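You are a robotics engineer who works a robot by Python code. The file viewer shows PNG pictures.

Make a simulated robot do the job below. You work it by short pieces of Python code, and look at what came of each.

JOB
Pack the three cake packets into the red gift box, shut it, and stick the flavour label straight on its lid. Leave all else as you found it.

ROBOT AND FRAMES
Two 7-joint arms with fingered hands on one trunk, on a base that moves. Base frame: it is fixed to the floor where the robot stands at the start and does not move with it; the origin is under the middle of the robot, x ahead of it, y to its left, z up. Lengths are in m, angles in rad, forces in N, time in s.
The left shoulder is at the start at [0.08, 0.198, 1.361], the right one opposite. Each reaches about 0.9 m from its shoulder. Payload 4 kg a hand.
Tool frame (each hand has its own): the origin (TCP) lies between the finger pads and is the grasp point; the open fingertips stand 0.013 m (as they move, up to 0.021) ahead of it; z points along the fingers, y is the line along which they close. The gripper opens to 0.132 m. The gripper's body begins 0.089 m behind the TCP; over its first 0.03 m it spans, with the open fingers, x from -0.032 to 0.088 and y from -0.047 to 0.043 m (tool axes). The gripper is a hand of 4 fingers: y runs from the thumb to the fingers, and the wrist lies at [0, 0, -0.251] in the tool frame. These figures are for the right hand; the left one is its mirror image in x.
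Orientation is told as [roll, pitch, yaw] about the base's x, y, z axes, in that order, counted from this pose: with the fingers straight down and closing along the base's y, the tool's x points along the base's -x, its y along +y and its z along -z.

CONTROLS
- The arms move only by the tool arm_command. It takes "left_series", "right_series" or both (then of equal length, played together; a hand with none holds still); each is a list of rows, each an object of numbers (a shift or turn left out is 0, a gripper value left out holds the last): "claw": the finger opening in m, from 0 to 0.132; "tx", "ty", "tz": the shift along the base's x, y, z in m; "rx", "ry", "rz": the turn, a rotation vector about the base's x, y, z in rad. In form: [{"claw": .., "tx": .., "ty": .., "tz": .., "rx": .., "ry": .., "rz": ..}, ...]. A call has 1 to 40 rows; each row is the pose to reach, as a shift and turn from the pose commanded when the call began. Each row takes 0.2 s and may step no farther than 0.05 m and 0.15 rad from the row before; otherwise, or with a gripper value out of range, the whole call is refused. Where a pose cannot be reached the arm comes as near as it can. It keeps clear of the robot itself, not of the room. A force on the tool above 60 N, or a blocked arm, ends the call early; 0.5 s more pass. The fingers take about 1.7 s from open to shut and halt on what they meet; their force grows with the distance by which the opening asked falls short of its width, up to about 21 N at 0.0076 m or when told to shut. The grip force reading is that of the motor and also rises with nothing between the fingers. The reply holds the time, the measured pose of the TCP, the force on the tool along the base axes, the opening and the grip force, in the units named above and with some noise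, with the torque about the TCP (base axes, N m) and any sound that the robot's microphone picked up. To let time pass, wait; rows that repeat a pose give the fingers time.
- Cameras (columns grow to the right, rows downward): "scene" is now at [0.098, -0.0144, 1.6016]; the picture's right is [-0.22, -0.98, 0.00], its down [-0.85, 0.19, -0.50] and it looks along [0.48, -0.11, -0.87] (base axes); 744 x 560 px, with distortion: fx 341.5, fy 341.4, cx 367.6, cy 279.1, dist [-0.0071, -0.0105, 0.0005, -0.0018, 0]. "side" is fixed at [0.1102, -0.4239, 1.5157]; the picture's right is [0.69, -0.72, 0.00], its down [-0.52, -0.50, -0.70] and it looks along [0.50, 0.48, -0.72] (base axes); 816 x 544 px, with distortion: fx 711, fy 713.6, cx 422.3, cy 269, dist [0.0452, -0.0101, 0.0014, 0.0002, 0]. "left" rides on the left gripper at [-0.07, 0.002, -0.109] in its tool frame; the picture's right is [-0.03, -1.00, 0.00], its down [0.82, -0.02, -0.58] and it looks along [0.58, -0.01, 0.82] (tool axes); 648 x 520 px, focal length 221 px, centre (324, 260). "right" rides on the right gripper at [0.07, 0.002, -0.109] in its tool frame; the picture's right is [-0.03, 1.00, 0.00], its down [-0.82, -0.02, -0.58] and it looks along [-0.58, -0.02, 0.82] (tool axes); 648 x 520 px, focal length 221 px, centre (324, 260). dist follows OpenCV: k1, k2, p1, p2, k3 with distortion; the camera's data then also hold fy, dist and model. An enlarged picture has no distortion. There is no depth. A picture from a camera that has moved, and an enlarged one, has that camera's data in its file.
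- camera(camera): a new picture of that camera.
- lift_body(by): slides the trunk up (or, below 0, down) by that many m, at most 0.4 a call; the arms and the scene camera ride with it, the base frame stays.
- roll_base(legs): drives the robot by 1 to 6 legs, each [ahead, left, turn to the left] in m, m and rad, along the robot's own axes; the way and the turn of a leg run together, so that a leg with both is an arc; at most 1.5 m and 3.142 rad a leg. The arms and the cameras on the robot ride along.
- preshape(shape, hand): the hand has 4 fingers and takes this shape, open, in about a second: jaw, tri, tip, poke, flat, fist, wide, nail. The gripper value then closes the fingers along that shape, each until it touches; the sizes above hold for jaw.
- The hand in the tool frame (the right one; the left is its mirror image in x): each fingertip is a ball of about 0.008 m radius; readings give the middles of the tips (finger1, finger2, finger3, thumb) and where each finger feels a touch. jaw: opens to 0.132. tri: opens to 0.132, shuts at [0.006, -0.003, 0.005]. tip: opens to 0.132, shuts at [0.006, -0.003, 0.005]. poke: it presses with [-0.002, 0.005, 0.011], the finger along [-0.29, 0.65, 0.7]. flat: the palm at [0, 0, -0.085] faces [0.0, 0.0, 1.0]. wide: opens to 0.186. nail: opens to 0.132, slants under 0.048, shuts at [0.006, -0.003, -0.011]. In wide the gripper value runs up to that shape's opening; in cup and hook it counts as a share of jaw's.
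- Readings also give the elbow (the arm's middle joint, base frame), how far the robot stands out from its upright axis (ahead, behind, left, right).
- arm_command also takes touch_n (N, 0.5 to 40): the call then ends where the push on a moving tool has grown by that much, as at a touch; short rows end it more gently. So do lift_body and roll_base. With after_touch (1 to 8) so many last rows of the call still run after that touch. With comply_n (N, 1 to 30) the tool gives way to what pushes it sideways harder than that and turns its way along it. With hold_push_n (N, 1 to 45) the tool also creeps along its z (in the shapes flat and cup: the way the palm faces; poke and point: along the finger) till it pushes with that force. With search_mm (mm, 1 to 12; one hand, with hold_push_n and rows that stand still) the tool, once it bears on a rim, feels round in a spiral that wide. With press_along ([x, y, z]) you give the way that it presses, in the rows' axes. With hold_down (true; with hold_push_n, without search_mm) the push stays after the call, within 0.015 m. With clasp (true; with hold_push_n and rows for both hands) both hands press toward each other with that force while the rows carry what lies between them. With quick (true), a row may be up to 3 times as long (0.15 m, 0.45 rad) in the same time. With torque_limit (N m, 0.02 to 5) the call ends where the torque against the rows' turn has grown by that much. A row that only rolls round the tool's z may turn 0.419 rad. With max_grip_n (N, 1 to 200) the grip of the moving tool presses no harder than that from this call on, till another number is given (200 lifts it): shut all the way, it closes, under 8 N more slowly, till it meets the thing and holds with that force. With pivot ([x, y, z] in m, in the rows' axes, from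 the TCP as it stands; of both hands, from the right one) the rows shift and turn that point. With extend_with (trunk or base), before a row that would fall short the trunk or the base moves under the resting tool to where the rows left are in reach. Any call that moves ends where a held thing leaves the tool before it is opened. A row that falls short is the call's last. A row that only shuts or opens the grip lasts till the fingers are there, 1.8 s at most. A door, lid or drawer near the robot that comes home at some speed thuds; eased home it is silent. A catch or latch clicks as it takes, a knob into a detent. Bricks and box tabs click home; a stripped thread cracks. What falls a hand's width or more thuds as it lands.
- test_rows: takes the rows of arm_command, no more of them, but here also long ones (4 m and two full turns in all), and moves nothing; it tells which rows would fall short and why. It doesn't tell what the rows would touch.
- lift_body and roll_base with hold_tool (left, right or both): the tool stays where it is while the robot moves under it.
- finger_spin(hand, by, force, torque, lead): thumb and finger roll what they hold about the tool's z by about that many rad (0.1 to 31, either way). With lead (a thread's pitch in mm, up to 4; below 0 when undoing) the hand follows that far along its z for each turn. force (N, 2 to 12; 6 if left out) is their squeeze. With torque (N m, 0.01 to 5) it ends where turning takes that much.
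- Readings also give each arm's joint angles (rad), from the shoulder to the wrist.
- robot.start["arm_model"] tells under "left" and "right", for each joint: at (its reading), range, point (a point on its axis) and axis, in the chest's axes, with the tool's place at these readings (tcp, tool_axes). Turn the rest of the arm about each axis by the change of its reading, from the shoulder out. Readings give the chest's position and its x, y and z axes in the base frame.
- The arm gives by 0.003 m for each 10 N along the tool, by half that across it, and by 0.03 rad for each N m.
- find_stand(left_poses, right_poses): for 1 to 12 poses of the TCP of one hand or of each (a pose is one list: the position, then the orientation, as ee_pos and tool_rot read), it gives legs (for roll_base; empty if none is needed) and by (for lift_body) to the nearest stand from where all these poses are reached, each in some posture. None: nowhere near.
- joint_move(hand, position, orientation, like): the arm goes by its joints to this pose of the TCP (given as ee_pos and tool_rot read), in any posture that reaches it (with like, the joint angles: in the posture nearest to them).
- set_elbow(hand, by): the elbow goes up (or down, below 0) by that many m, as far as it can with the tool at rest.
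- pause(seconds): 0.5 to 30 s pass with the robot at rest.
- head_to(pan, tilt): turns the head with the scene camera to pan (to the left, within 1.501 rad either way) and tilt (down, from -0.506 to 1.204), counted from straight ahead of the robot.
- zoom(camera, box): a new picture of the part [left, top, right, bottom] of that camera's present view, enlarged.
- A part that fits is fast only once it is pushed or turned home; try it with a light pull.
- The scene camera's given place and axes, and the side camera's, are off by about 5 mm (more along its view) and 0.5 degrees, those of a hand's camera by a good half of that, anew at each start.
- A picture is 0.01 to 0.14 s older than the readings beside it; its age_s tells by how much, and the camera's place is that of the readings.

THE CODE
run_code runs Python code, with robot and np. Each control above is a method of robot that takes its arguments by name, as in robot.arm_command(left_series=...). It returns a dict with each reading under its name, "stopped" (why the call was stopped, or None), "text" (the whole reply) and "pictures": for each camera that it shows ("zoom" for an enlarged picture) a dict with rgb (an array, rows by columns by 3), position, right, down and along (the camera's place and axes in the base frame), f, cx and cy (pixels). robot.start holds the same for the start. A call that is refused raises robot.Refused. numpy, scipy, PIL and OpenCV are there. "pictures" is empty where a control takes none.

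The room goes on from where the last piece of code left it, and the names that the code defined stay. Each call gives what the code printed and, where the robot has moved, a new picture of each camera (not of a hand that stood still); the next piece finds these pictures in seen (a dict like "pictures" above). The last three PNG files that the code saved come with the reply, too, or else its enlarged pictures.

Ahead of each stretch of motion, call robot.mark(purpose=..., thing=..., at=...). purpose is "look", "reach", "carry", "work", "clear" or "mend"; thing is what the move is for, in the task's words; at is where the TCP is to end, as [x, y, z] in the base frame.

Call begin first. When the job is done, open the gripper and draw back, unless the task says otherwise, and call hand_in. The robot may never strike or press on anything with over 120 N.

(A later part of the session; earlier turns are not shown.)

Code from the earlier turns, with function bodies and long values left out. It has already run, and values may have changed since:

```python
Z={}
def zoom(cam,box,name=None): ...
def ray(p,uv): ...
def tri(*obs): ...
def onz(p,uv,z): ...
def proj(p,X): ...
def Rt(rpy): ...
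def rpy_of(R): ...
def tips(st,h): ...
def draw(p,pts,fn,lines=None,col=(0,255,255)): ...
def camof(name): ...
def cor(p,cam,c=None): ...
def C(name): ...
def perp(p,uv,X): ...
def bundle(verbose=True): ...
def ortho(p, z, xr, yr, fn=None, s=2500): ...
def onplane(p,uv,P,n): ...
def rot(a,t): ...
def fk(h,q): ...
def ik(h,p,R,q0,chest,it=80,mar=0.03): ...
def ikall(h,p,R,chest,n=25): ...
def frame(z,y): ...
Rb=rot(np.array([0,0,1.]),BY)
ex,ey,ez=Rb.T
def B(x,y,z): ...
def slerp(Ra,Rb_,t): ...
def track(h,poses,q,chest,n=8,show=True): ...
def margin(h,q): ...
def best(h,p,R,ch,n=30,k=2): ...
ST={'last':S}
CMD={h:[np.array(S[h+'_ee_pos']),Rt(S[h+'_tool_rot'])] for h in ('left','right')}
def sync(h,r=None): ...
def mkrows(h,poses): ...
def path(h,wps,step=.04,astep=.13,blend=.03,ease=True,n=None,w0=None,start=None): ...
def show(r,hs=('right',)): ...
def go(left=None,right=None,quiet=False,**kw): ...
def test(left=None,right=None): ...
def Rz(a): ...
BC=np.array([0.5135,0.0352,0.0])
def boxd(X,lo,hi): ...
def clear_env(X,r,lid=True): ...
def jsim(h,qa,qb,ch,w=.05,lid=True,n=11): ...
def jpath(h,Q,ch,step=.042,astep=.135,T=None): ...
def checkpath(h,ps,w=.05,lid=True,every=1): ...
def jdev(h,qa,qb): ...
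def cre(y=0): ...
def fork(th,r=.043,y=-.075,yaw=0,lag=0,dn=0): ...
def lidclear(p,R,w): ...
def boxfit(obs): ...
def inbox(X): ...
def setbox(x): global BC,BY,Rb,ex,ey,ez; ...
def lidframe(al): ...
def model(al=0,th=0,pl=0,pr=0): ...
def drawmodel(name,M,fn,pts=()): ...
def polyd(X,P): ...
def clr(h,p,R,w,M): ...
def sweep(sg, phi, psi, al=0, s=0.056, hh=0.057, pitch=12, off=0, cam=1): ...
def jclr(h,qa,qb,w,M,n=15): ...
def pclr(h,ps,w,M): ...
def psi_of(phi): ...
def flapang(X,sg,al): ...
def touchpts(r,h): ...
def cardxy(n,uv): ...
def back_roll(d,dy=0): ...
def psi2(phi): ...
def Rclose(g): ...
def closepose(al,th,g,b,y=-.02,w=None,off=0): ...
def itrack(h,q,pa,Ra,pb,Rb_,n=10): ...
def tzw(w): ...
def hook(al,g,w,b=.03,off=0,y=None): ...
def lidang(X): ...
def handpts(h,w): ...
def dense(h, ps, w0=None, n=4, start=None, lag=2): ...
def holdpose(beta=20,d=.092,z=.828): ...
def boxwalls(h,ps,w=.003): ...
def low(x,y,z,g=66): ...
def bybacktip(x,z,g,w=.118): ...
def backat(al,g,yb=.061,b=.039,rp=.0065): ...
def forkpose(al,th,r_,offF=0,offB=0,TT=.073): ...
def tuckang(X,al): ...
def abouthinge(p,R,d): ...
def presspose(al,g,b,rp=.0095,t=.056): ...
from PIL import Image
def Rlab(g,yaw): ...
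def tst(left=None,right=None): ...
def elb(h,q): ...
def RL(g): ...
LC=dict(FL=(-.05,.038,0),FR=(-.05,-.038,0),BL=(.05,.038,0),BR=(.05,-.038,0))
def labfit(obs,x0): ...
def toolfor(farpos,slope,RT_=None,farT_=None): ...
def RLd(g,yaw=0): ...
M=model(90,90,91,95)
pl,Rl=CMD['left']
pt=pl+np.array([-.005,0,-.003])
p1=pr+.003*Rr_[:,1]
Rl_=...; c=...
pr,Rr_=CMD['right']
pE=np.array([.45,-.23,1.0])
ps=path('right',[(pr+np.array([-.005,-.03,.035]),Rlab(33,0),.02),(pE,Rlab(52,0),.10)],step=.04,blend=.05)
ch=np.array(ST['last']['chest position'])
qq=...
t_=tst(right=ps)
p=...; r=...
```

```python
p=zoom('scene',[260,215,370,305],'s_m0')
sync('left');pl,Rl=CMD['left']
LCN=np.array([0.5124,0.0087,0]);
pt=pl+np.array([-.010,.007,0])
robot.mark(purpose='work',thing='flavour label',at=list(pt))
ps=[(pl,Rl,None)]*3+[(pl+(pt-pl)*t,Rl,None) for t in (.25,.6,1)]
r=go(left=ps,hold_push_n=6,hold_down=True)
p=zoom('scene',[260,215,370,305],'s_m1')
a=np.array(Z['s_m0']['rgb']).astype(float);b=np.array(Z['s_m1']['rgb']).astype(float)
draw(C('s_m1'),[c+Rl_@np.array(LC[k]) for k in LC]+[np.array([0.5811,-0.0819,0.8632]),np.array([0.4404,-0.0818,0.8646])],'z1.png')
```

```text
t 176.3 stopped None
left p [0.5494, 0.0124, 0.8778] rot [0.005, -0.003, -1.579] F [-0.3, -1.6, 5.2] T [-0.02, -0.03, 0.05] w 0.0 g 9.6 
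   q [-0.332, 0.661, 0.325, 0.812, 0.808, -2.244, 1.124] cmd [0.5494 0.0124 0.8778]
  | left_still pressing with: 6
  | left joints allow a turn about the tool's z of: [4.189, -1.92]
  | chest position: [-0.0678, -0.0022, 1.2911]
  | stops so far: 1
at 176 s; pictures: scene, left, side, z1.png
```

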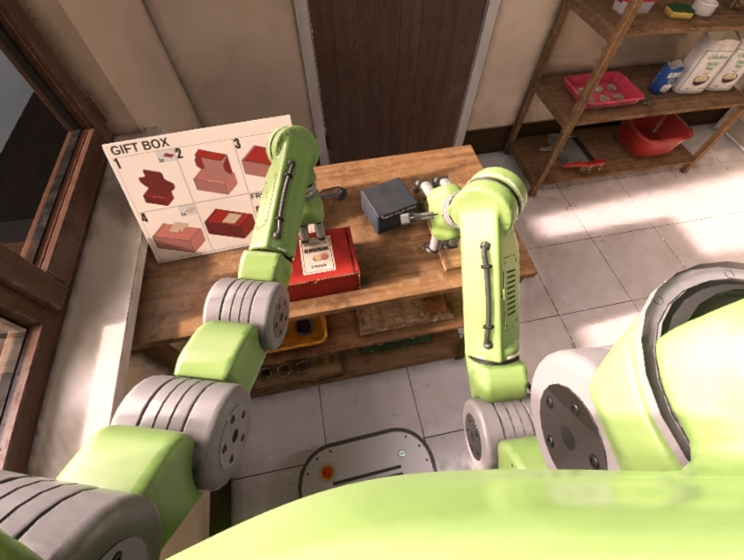

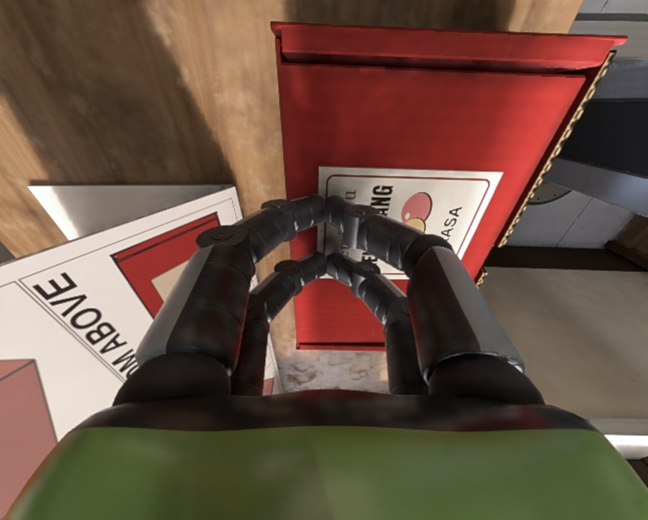

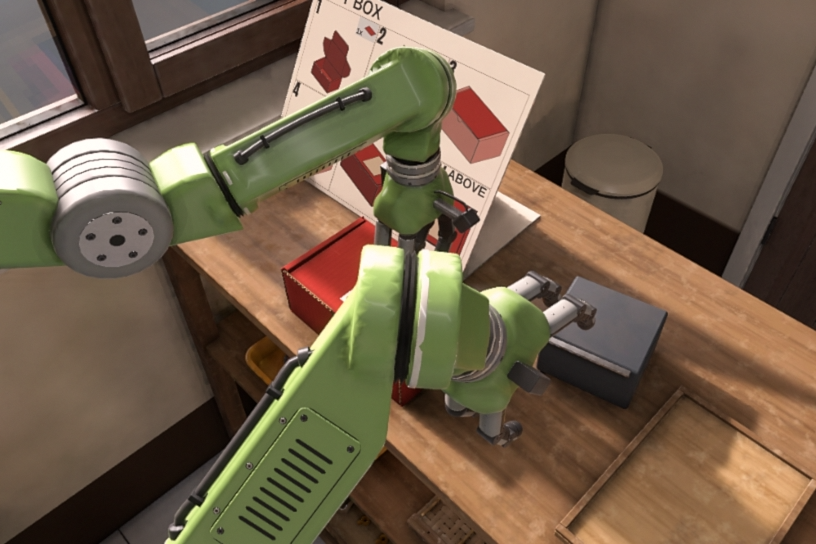

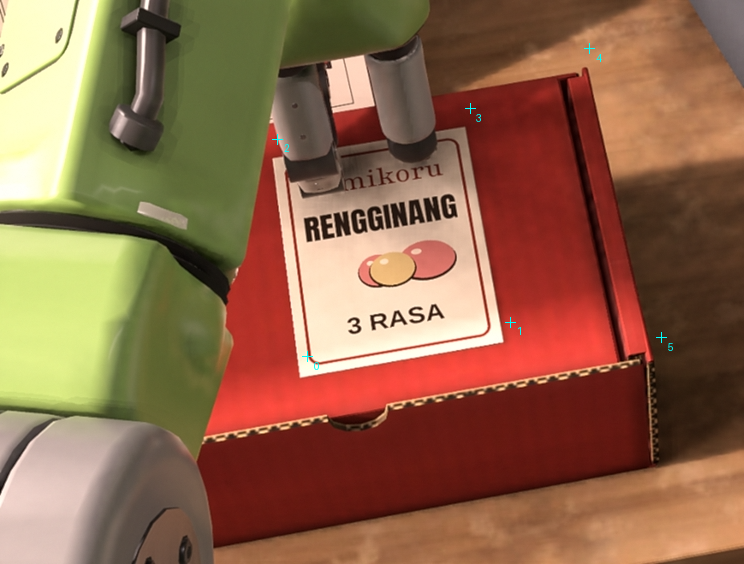

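```python
S=C('s_m1')
Lq={k:onz(S,uv,z) for k,uv,z in (('BL',(273,158),.8635),('BR',(466,127),.8635),('FR',(504,343),.861),('FL',(300,377),.861))}
Lc=np.mean(list(Lq.values()),0);d=Lq['BL']+Lq['BR']-Lq['FL']-Lq['FR'];Ly=np.arctan2(d[1],d[0])
bR=onz(S,(586,68),.8636);fR=onz(S,(654,360),.8636);print(Lc,Ly,bR,fR,np.arctan2((bR-fR)[1],(bR-fR)[0]))
def dab(a,b,F=8):
    sync('left');pl,_=CMD['left'];Rl=RLd(90,Ly)
    t=Lc+Rz(Ly)@np.array([a,b,0]);zc=0.8786+0.027*(a-.047)
    up=max(pl[2],zc)+.008
    rows=[(np.r_[pl[:2],up-.001],Rl,None),(np.r_[(pl[:2]+t[:2])/2,up+.002],Rl,None),(np.r_[t[:2],up-.001],Rl,None),(np.r_[t[:2],zc+.003],Rl,None)]
    robot.mark(purpose='work',thing='flavour label',at=[float(t[0]),float(t[1]),float(zc)])
    r=go(left=rows,quiet=True)
    if r['stopped']: show(r,('left',));return r
    r=go(left=[(CMD['left'][0],Rl,None)]*7,hold_push_n=F)
    print('  rel label',np.round(Rz(Ly).T@(np.array(r['left_ee_pos'])-Lc),4))
    return r
r=dab(.016,.010)
if not r['stopped']: r=dab(-.004,-.010)
p=zoom('scene',[260,215,370,305],'s_m2')
draw(C('s_m2'),list(Lq.values())+[bR,fR],'z1.png')
```

```text
[0.5042 0.0122 0.8622] -0.023295981164044948 [ 0.5715 -0.0785  0.8636] [ 0.4322 -0.0771  0.8636] -0.01002871112918417
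t 179.8 stopped None
left p [0.5221, 0.024, 0.876] rot [-0.002, 0.004, -1.598] F [-1.2, 0.5, 8.7] T [-0.08, 0.01, 0.02] w 0.0 g 8.6 
   q [-0.333, 0.499, 0.456, 0.906, 0.885, -2.368, 1.187] cmd [0.5221 0.024  0.876 ]
  | left_mean force: [-1.92, 0.47, 6.96]
  | right_mean force: [-0.07, 0.2, 0.01]
  | left joints allow a turn about the tool's z of: [4.189, -1.92]
  | chest position: [-0.0689, -0.0013, 1.292]
  | stops so far: 1
  rel label [0.0176 0.0122 0.0138]
t 182.5 stopped None
left p [0.5013, 0.0014, 0.8763] rot [0.0, 0.003, -1.59] F [-1.9, 1.5, 7.9] T [-0.06, 0.0, -0.01] w 0.0 g 8.8 
   q [-0.384, 0.428, 0.52, 0.93, 0.908, -2.4, 1.271] cmd [0.5013 0.0014 0.8763]
  | left_mean force: [-1.09, 1.21, 6.94]
  | right_mean force: [-0.01, 0.24, 0.1]
  | left joints allow a turn about the tool's z of: [4.363, -1.92]
  | chest position: [-0.0688, -0.0012, 1.2908]
  | stops so far: 1
  rel label [-0.0027 -0.0109  0.0141]
at 183 s; pictures: scene, left, side, z1.png
```

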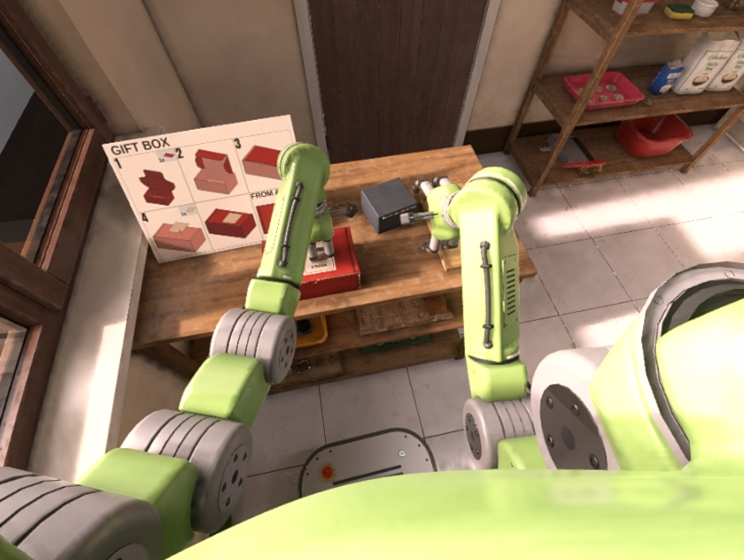

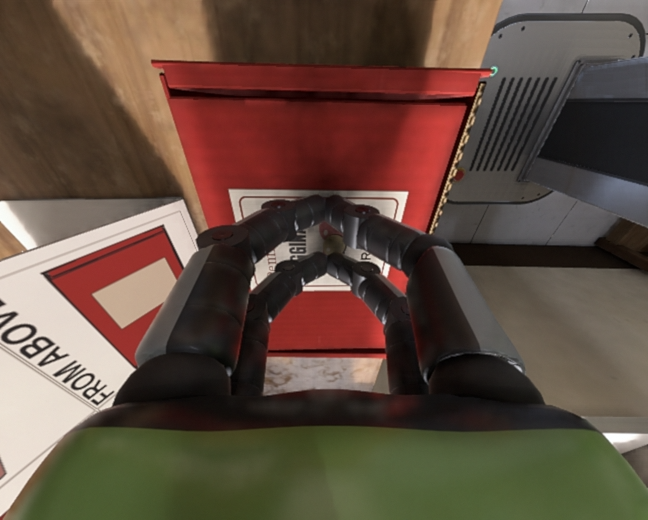

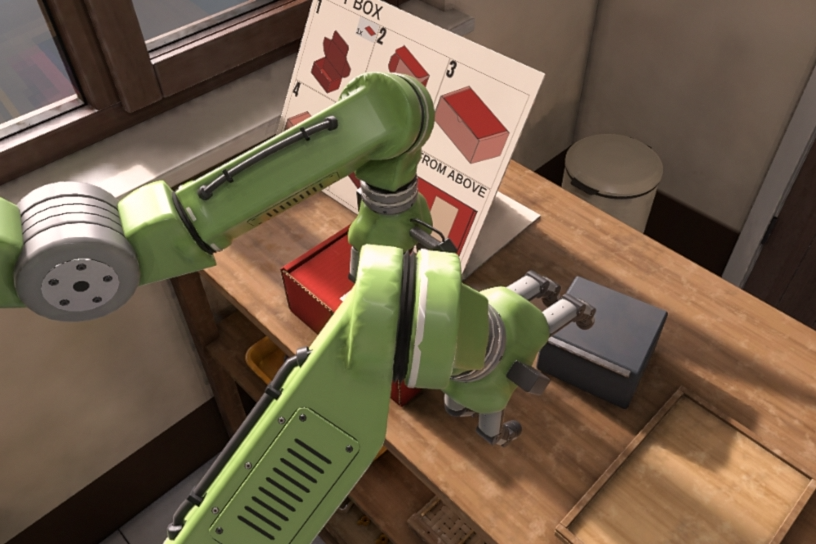

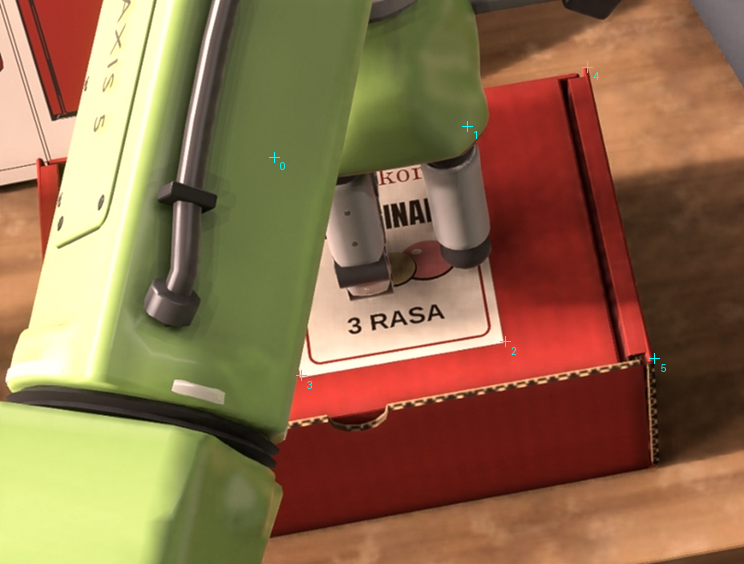

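```python
r=dab(-.037,0.0)
if not r['stopped']:
    pl,Rl=CMD['left']
    pE2=np.array([.46,.24,1.0])
    ps=path('left',[(pl+[0,0,.04],Rl,.01),(pE2,RLd(75,.3),.10)],step=.04,blend=.04)
    ch=np.array(ST['last']['chest position']);qq=np.array(ST['last']['left_joint angles'])
    for p_,R_,c_ in ps:
        qq,e=ik('left',p_,R_,qq,ch);print(np.round(p_,3),round(c_,3),np.round(qq,2),round(e,4),min(clr('left',p_,R_,c_,M).items(),key=lambda kv:kv[1]))
    print(tst(left=ps))
```

```text
t 185.3 stopped None
left p [0.4673, 0.0131, 0.8752] rot [0.0, -0.003, -1.595] F [-1.8, 1.6, 9.1] T [-0.01, 0.03, -0.01] w 0.0 g 9.0 
   q [-0.386, 0.243, 0.663, 1.023, 0.984, -2.498, 1.34] cmd [0.4673 0.0131 0.8752]
  | left_mean force: [-1.91, 1.32, 7.43]
  | right_mean force: [-0.12, 0.03, 0.25]
  | left joints allow a turn about the tool's z of: [4.538, -1.92]
  | chest position: [-0.0698, -0.0002, 1.2913]
  | stops so far: 1
  rel label [-0.0369  0.      0.013 ]
[0.467 0.013 0.897] 0.005 [-0.38  0.23  0.74  0.99  1.05 -2.58  1.41] 0.0 ('lid', 0.016)
[0.467 0.03  0.921] 0.017 [-0.34  0.18  0.86  0.97  1.16 -2.68  1.48] 0.0 ('lid', 0.04)
[0.466 0.064 0.934] 0.03 [-0.25  0.1   0.97  0.98  1.25 -2.74  1.51] 0.0 ('lid', 0.052)
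[0.465 0.098 0.947] 0.044 [-0.16  0.04  1.07  0.97  1.33 -2.78  1.53] 0.0 ('box', 0.065)
[0.463 0.132 0.959] 0.057 [-0.07 -0.01  1.16  0.95  1.4  -2.82  1.54] 0.0 ('box', 0.079)
[0.462 0.165 0.972] 0.07 [ 0.03 -0.05  1.25  0.9   1.46 -2.83  1.53] 0.0 ('box', 0.097)
[0.461 0.199 0.985] 0.084 [ 0.12 -0.07  1.33  0.83  1.51 -2.83  1.5 ] 0.0 ('box', 0.115)
[0.46  0.226 0.995] 0.095 [ 0.2  -0.07  1.39  0.77  1.55 -2.83  1.48] 0.0 ('box', 0.134)
[0.46 0.24 1.  ] 0.1 [ 0.24 -0.06  1.42  0.73  1.56 -2.83  1.47] 0.0 ('box', 0.144)
every row is in reach
at 185 s; pictures: scene, left, side
```

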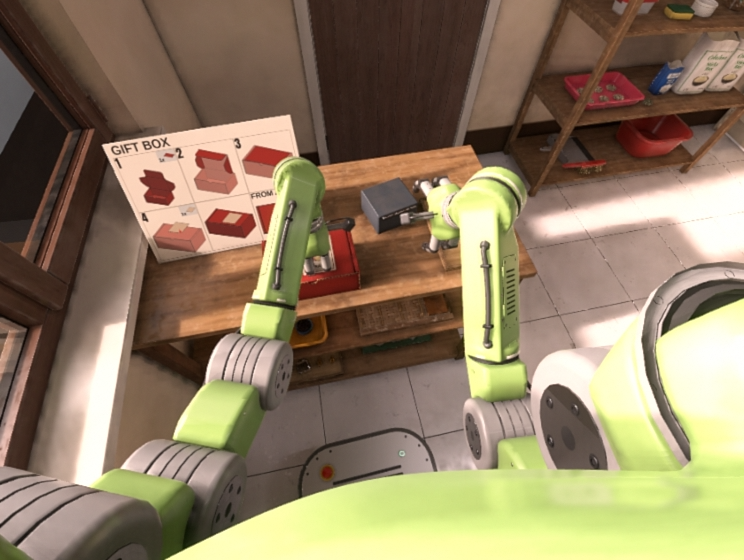

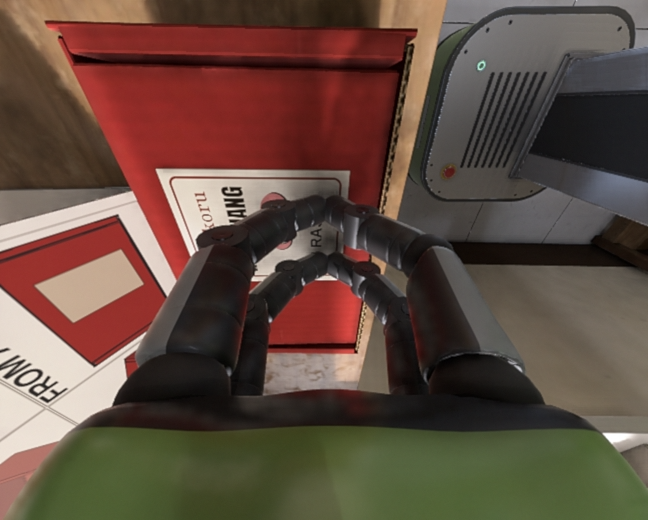

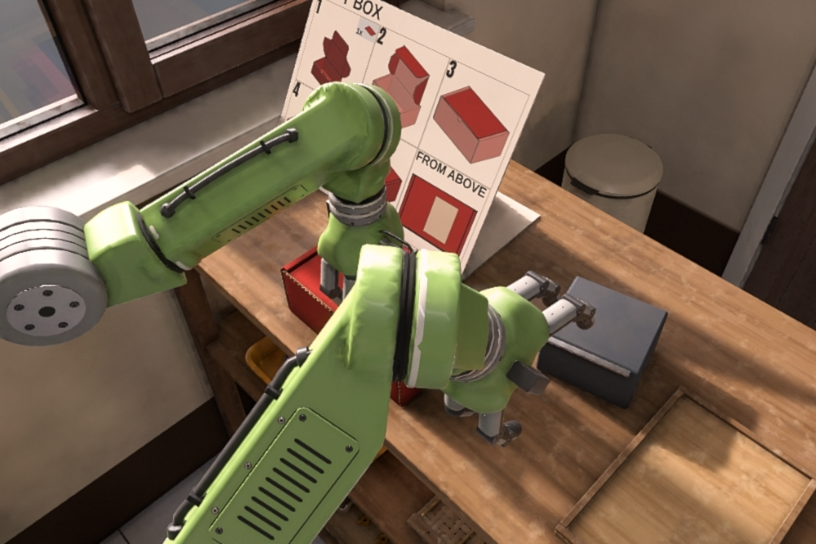

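```python
pl,Rl=CMD['left']
pE2=np.array([.48,.23,.99]);RE2=rot([0,1,0],np.radians(-22))@RLd(82)
ps=path('left',[(pl+[0,0,.04],Rl,.01),(pE2,RE2,.10)],step=.04,blend=.04)
qq=np.array(ST['last']['left_joint angles'])
for p_,R_,c_ in ps:
    qq,e=ik('left',p_,R_,qq,ch);print(np.round(p_,3),round(c_,3),np.round(qq,2),round(e,4),min(clr('left',p_,R_,c_,M).items(),key=lambda kv:kv[1]))
t_=tst(left=ps);print(t_)
if t_.startswith('every'):
    robot.mark(purpose='clear',thing='flavour label',at=list(pE2))
    r=go(left=ps)
    p=zoom('scene',[255,215,375,310],'s_f1');Image.fromarray(p['rgb']).save('z1.png')
    ortho(C('s_f1'),0.8625,(0.41,0.59),(-0.10,0.16),'z2.png',s=3500)
```

```text
[0.467 0.013 0.899] 0.006 [-0.38  0.23  0.75  0.99  1.06 -2.59  1.41] 0.0 ('lid', 0.018)
[0.469 0.035 0.923] 0.019 [-0.34  0.16  0.85  1.03  1.12 -2.67  1.43] 0.0 ('lid', 0.041)
[0.471 0.073 0.936] 0.035 [-0.26  0.07  0.89  1.15  1.14 -2.68  1.37] 0.0001 ('box', 0.052)
[0.473 0.11  0.949] 0.05 [-0.17  0.01  0.91  1.26  1.16 -2.67  1.28] 0.0 ('box', 0.062)
[0.475 0.148 0.962] 0.066 [-0.07 -0.04  0.91  1.36  1.19 -2.65  1.19] 0.0 ('box', 0.074)
[0.477 0.185 0.975] 0.081 [ 0.04 -0.06  0.9   1.44  1.22 -2.63  1.09] 0.0 ('box', 0.087)
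[0.479 0.215 0.985] 0.094 [ 0.13 -0.06  0.89  1.49  1.26 -2.6   1.01] 0.0 ('box', 0.105)
[0.48 0.23 0.99] 0.1 [ 0.18 -0.06  0.88  1.51  1.28 -2.59  0.97] 0.0 ('box', 0.116)
every row is in reach
t 187.5 stopped None
left p [0.478, 0.2311, 0.9836] rot [0.384, -0.131, -1.629] F [0.1, 0.0, 0.4] T [-0.02, -0.01, -0.02] w 0.0832 g 0.0 
   q [0.178, -0.134, 0.984, 1.435, 1.203, -2.496, 0.881] cmd [0.478  0.2311 0.9836]
  | left joints allow a turn about the tool's z of: [4.189, -2.443]
  | chest position: [-0.0689, 0.0005, 1.2938]
  | stops so far: 1
at 188 s; pictures: scene, left, side, z1.png, z2.png
```

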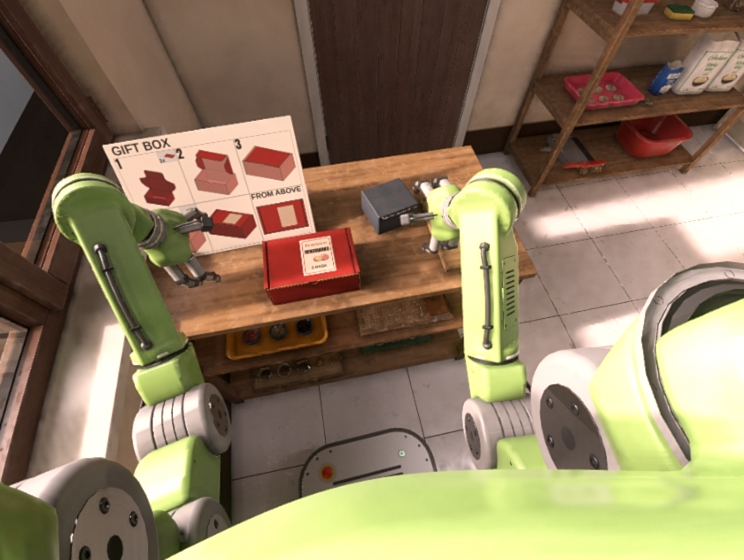

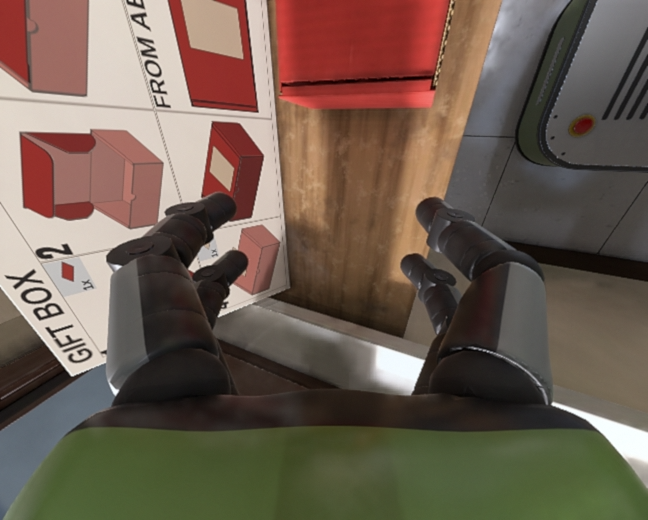

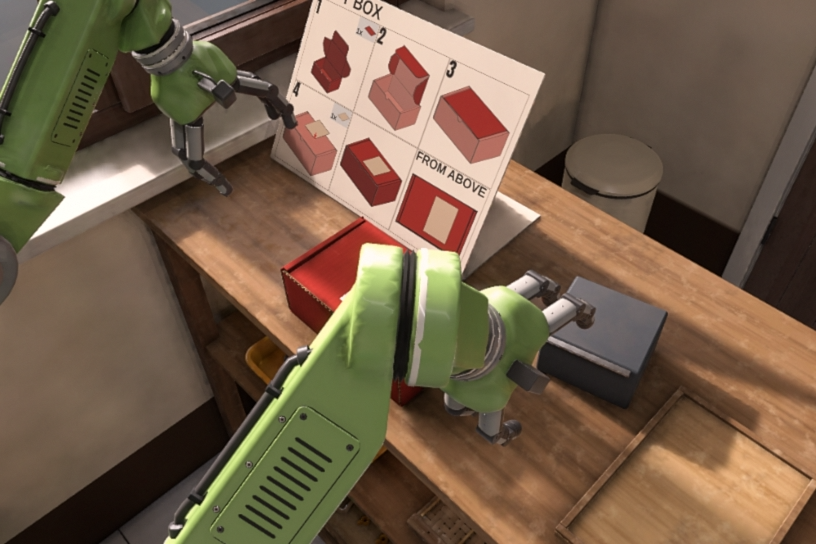

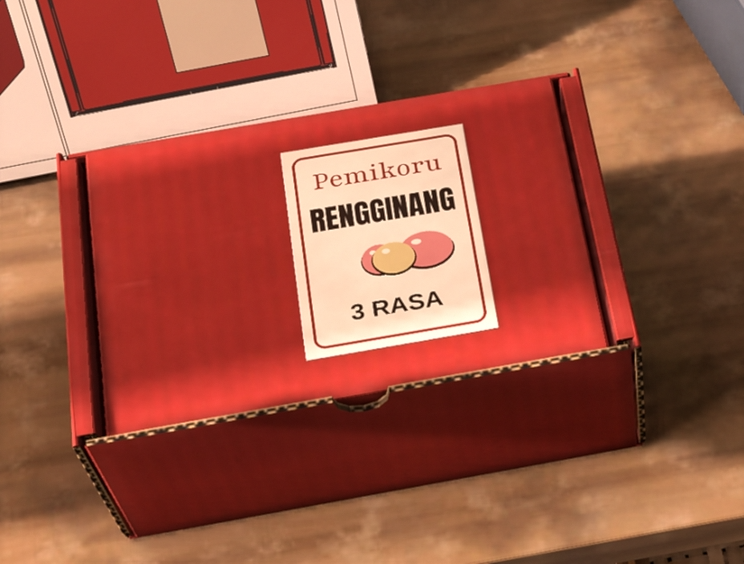

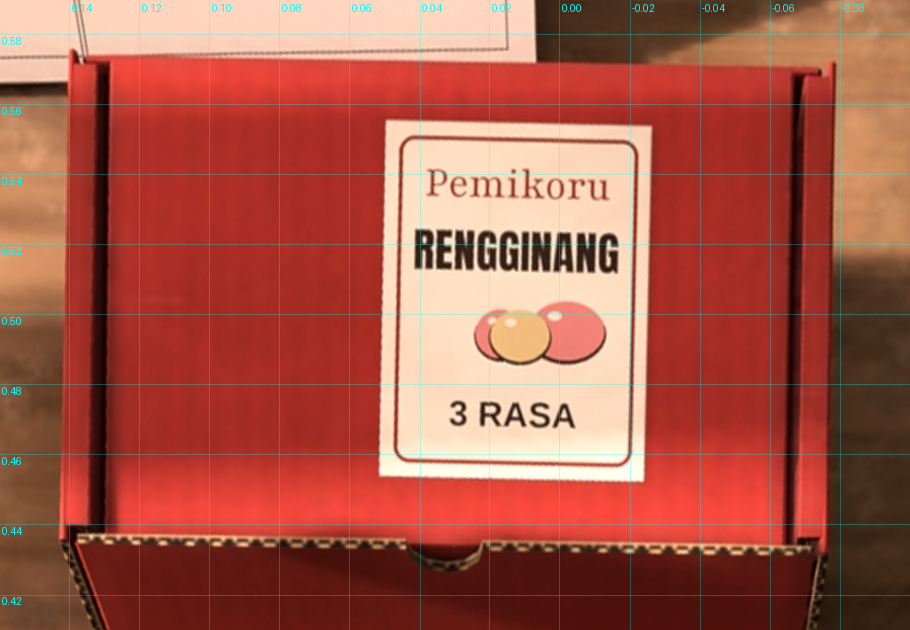

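```python
S=C('s_f1')
Lq={k:onz(S,uv,z) for k,uv,z in (('BL',(280,153),.8635),('BR',(463,124),.8635),('FR',(499,328),.861),('FL',(305,360),.861))}
Bq={k:onz(S,uv,.8636) for k,uv in (('BL',(57,154)),('BR',(577,68)),('FR',(641,345)),('FL',(73,447)))}
def yc(Q):
    d=Q['BL']+Q['BR']-Q['FL']-Q['FR'];e=Q['BL']+Q['FL']-Q['BR']-Q['FR']
    return np.mean(list(Q.values()),0),(np.arctan2(d[1],d[0])+np.arctan2(e[1],e[0])-np.pi/2)/2
(lc,la),(bc,ba)=yc(Lq),yc(Bq)
print('box',np.round(bc,4),round(np.degrees(ba),2),'label in box frame',np.round(Rz(ba).T@(lc-bc),4),'skew deg',round(np.degrees(la-ba),2))
st=robot.start['pictures'] if 'pictures' in robot.start else robot.start
a=np.array(st['side']['rgb']).astype(np.uint8);b=np.array(robot.camera(camera='side')['pictures']['side']['rgb']).astype(np.uint8)
Image.fromarray(np.vstack([a,b])).save('z1.png')
```

```text
box [0.5031 0.0319 0.8636] -0.91 label in box frame [ 0.0012 -0.019  -0.0014] skew deg -0.59
at 188 s; pictures: z1.png
```

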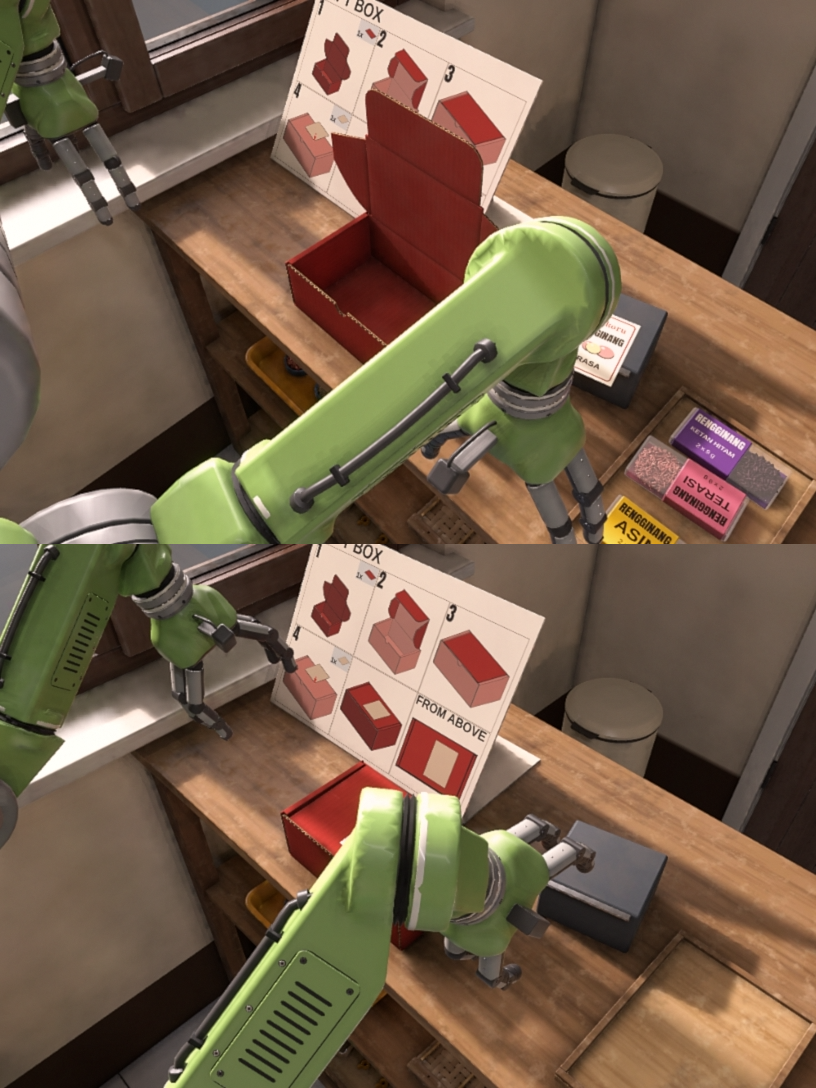

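Request:
hand_in()

```text
Handed in.
```

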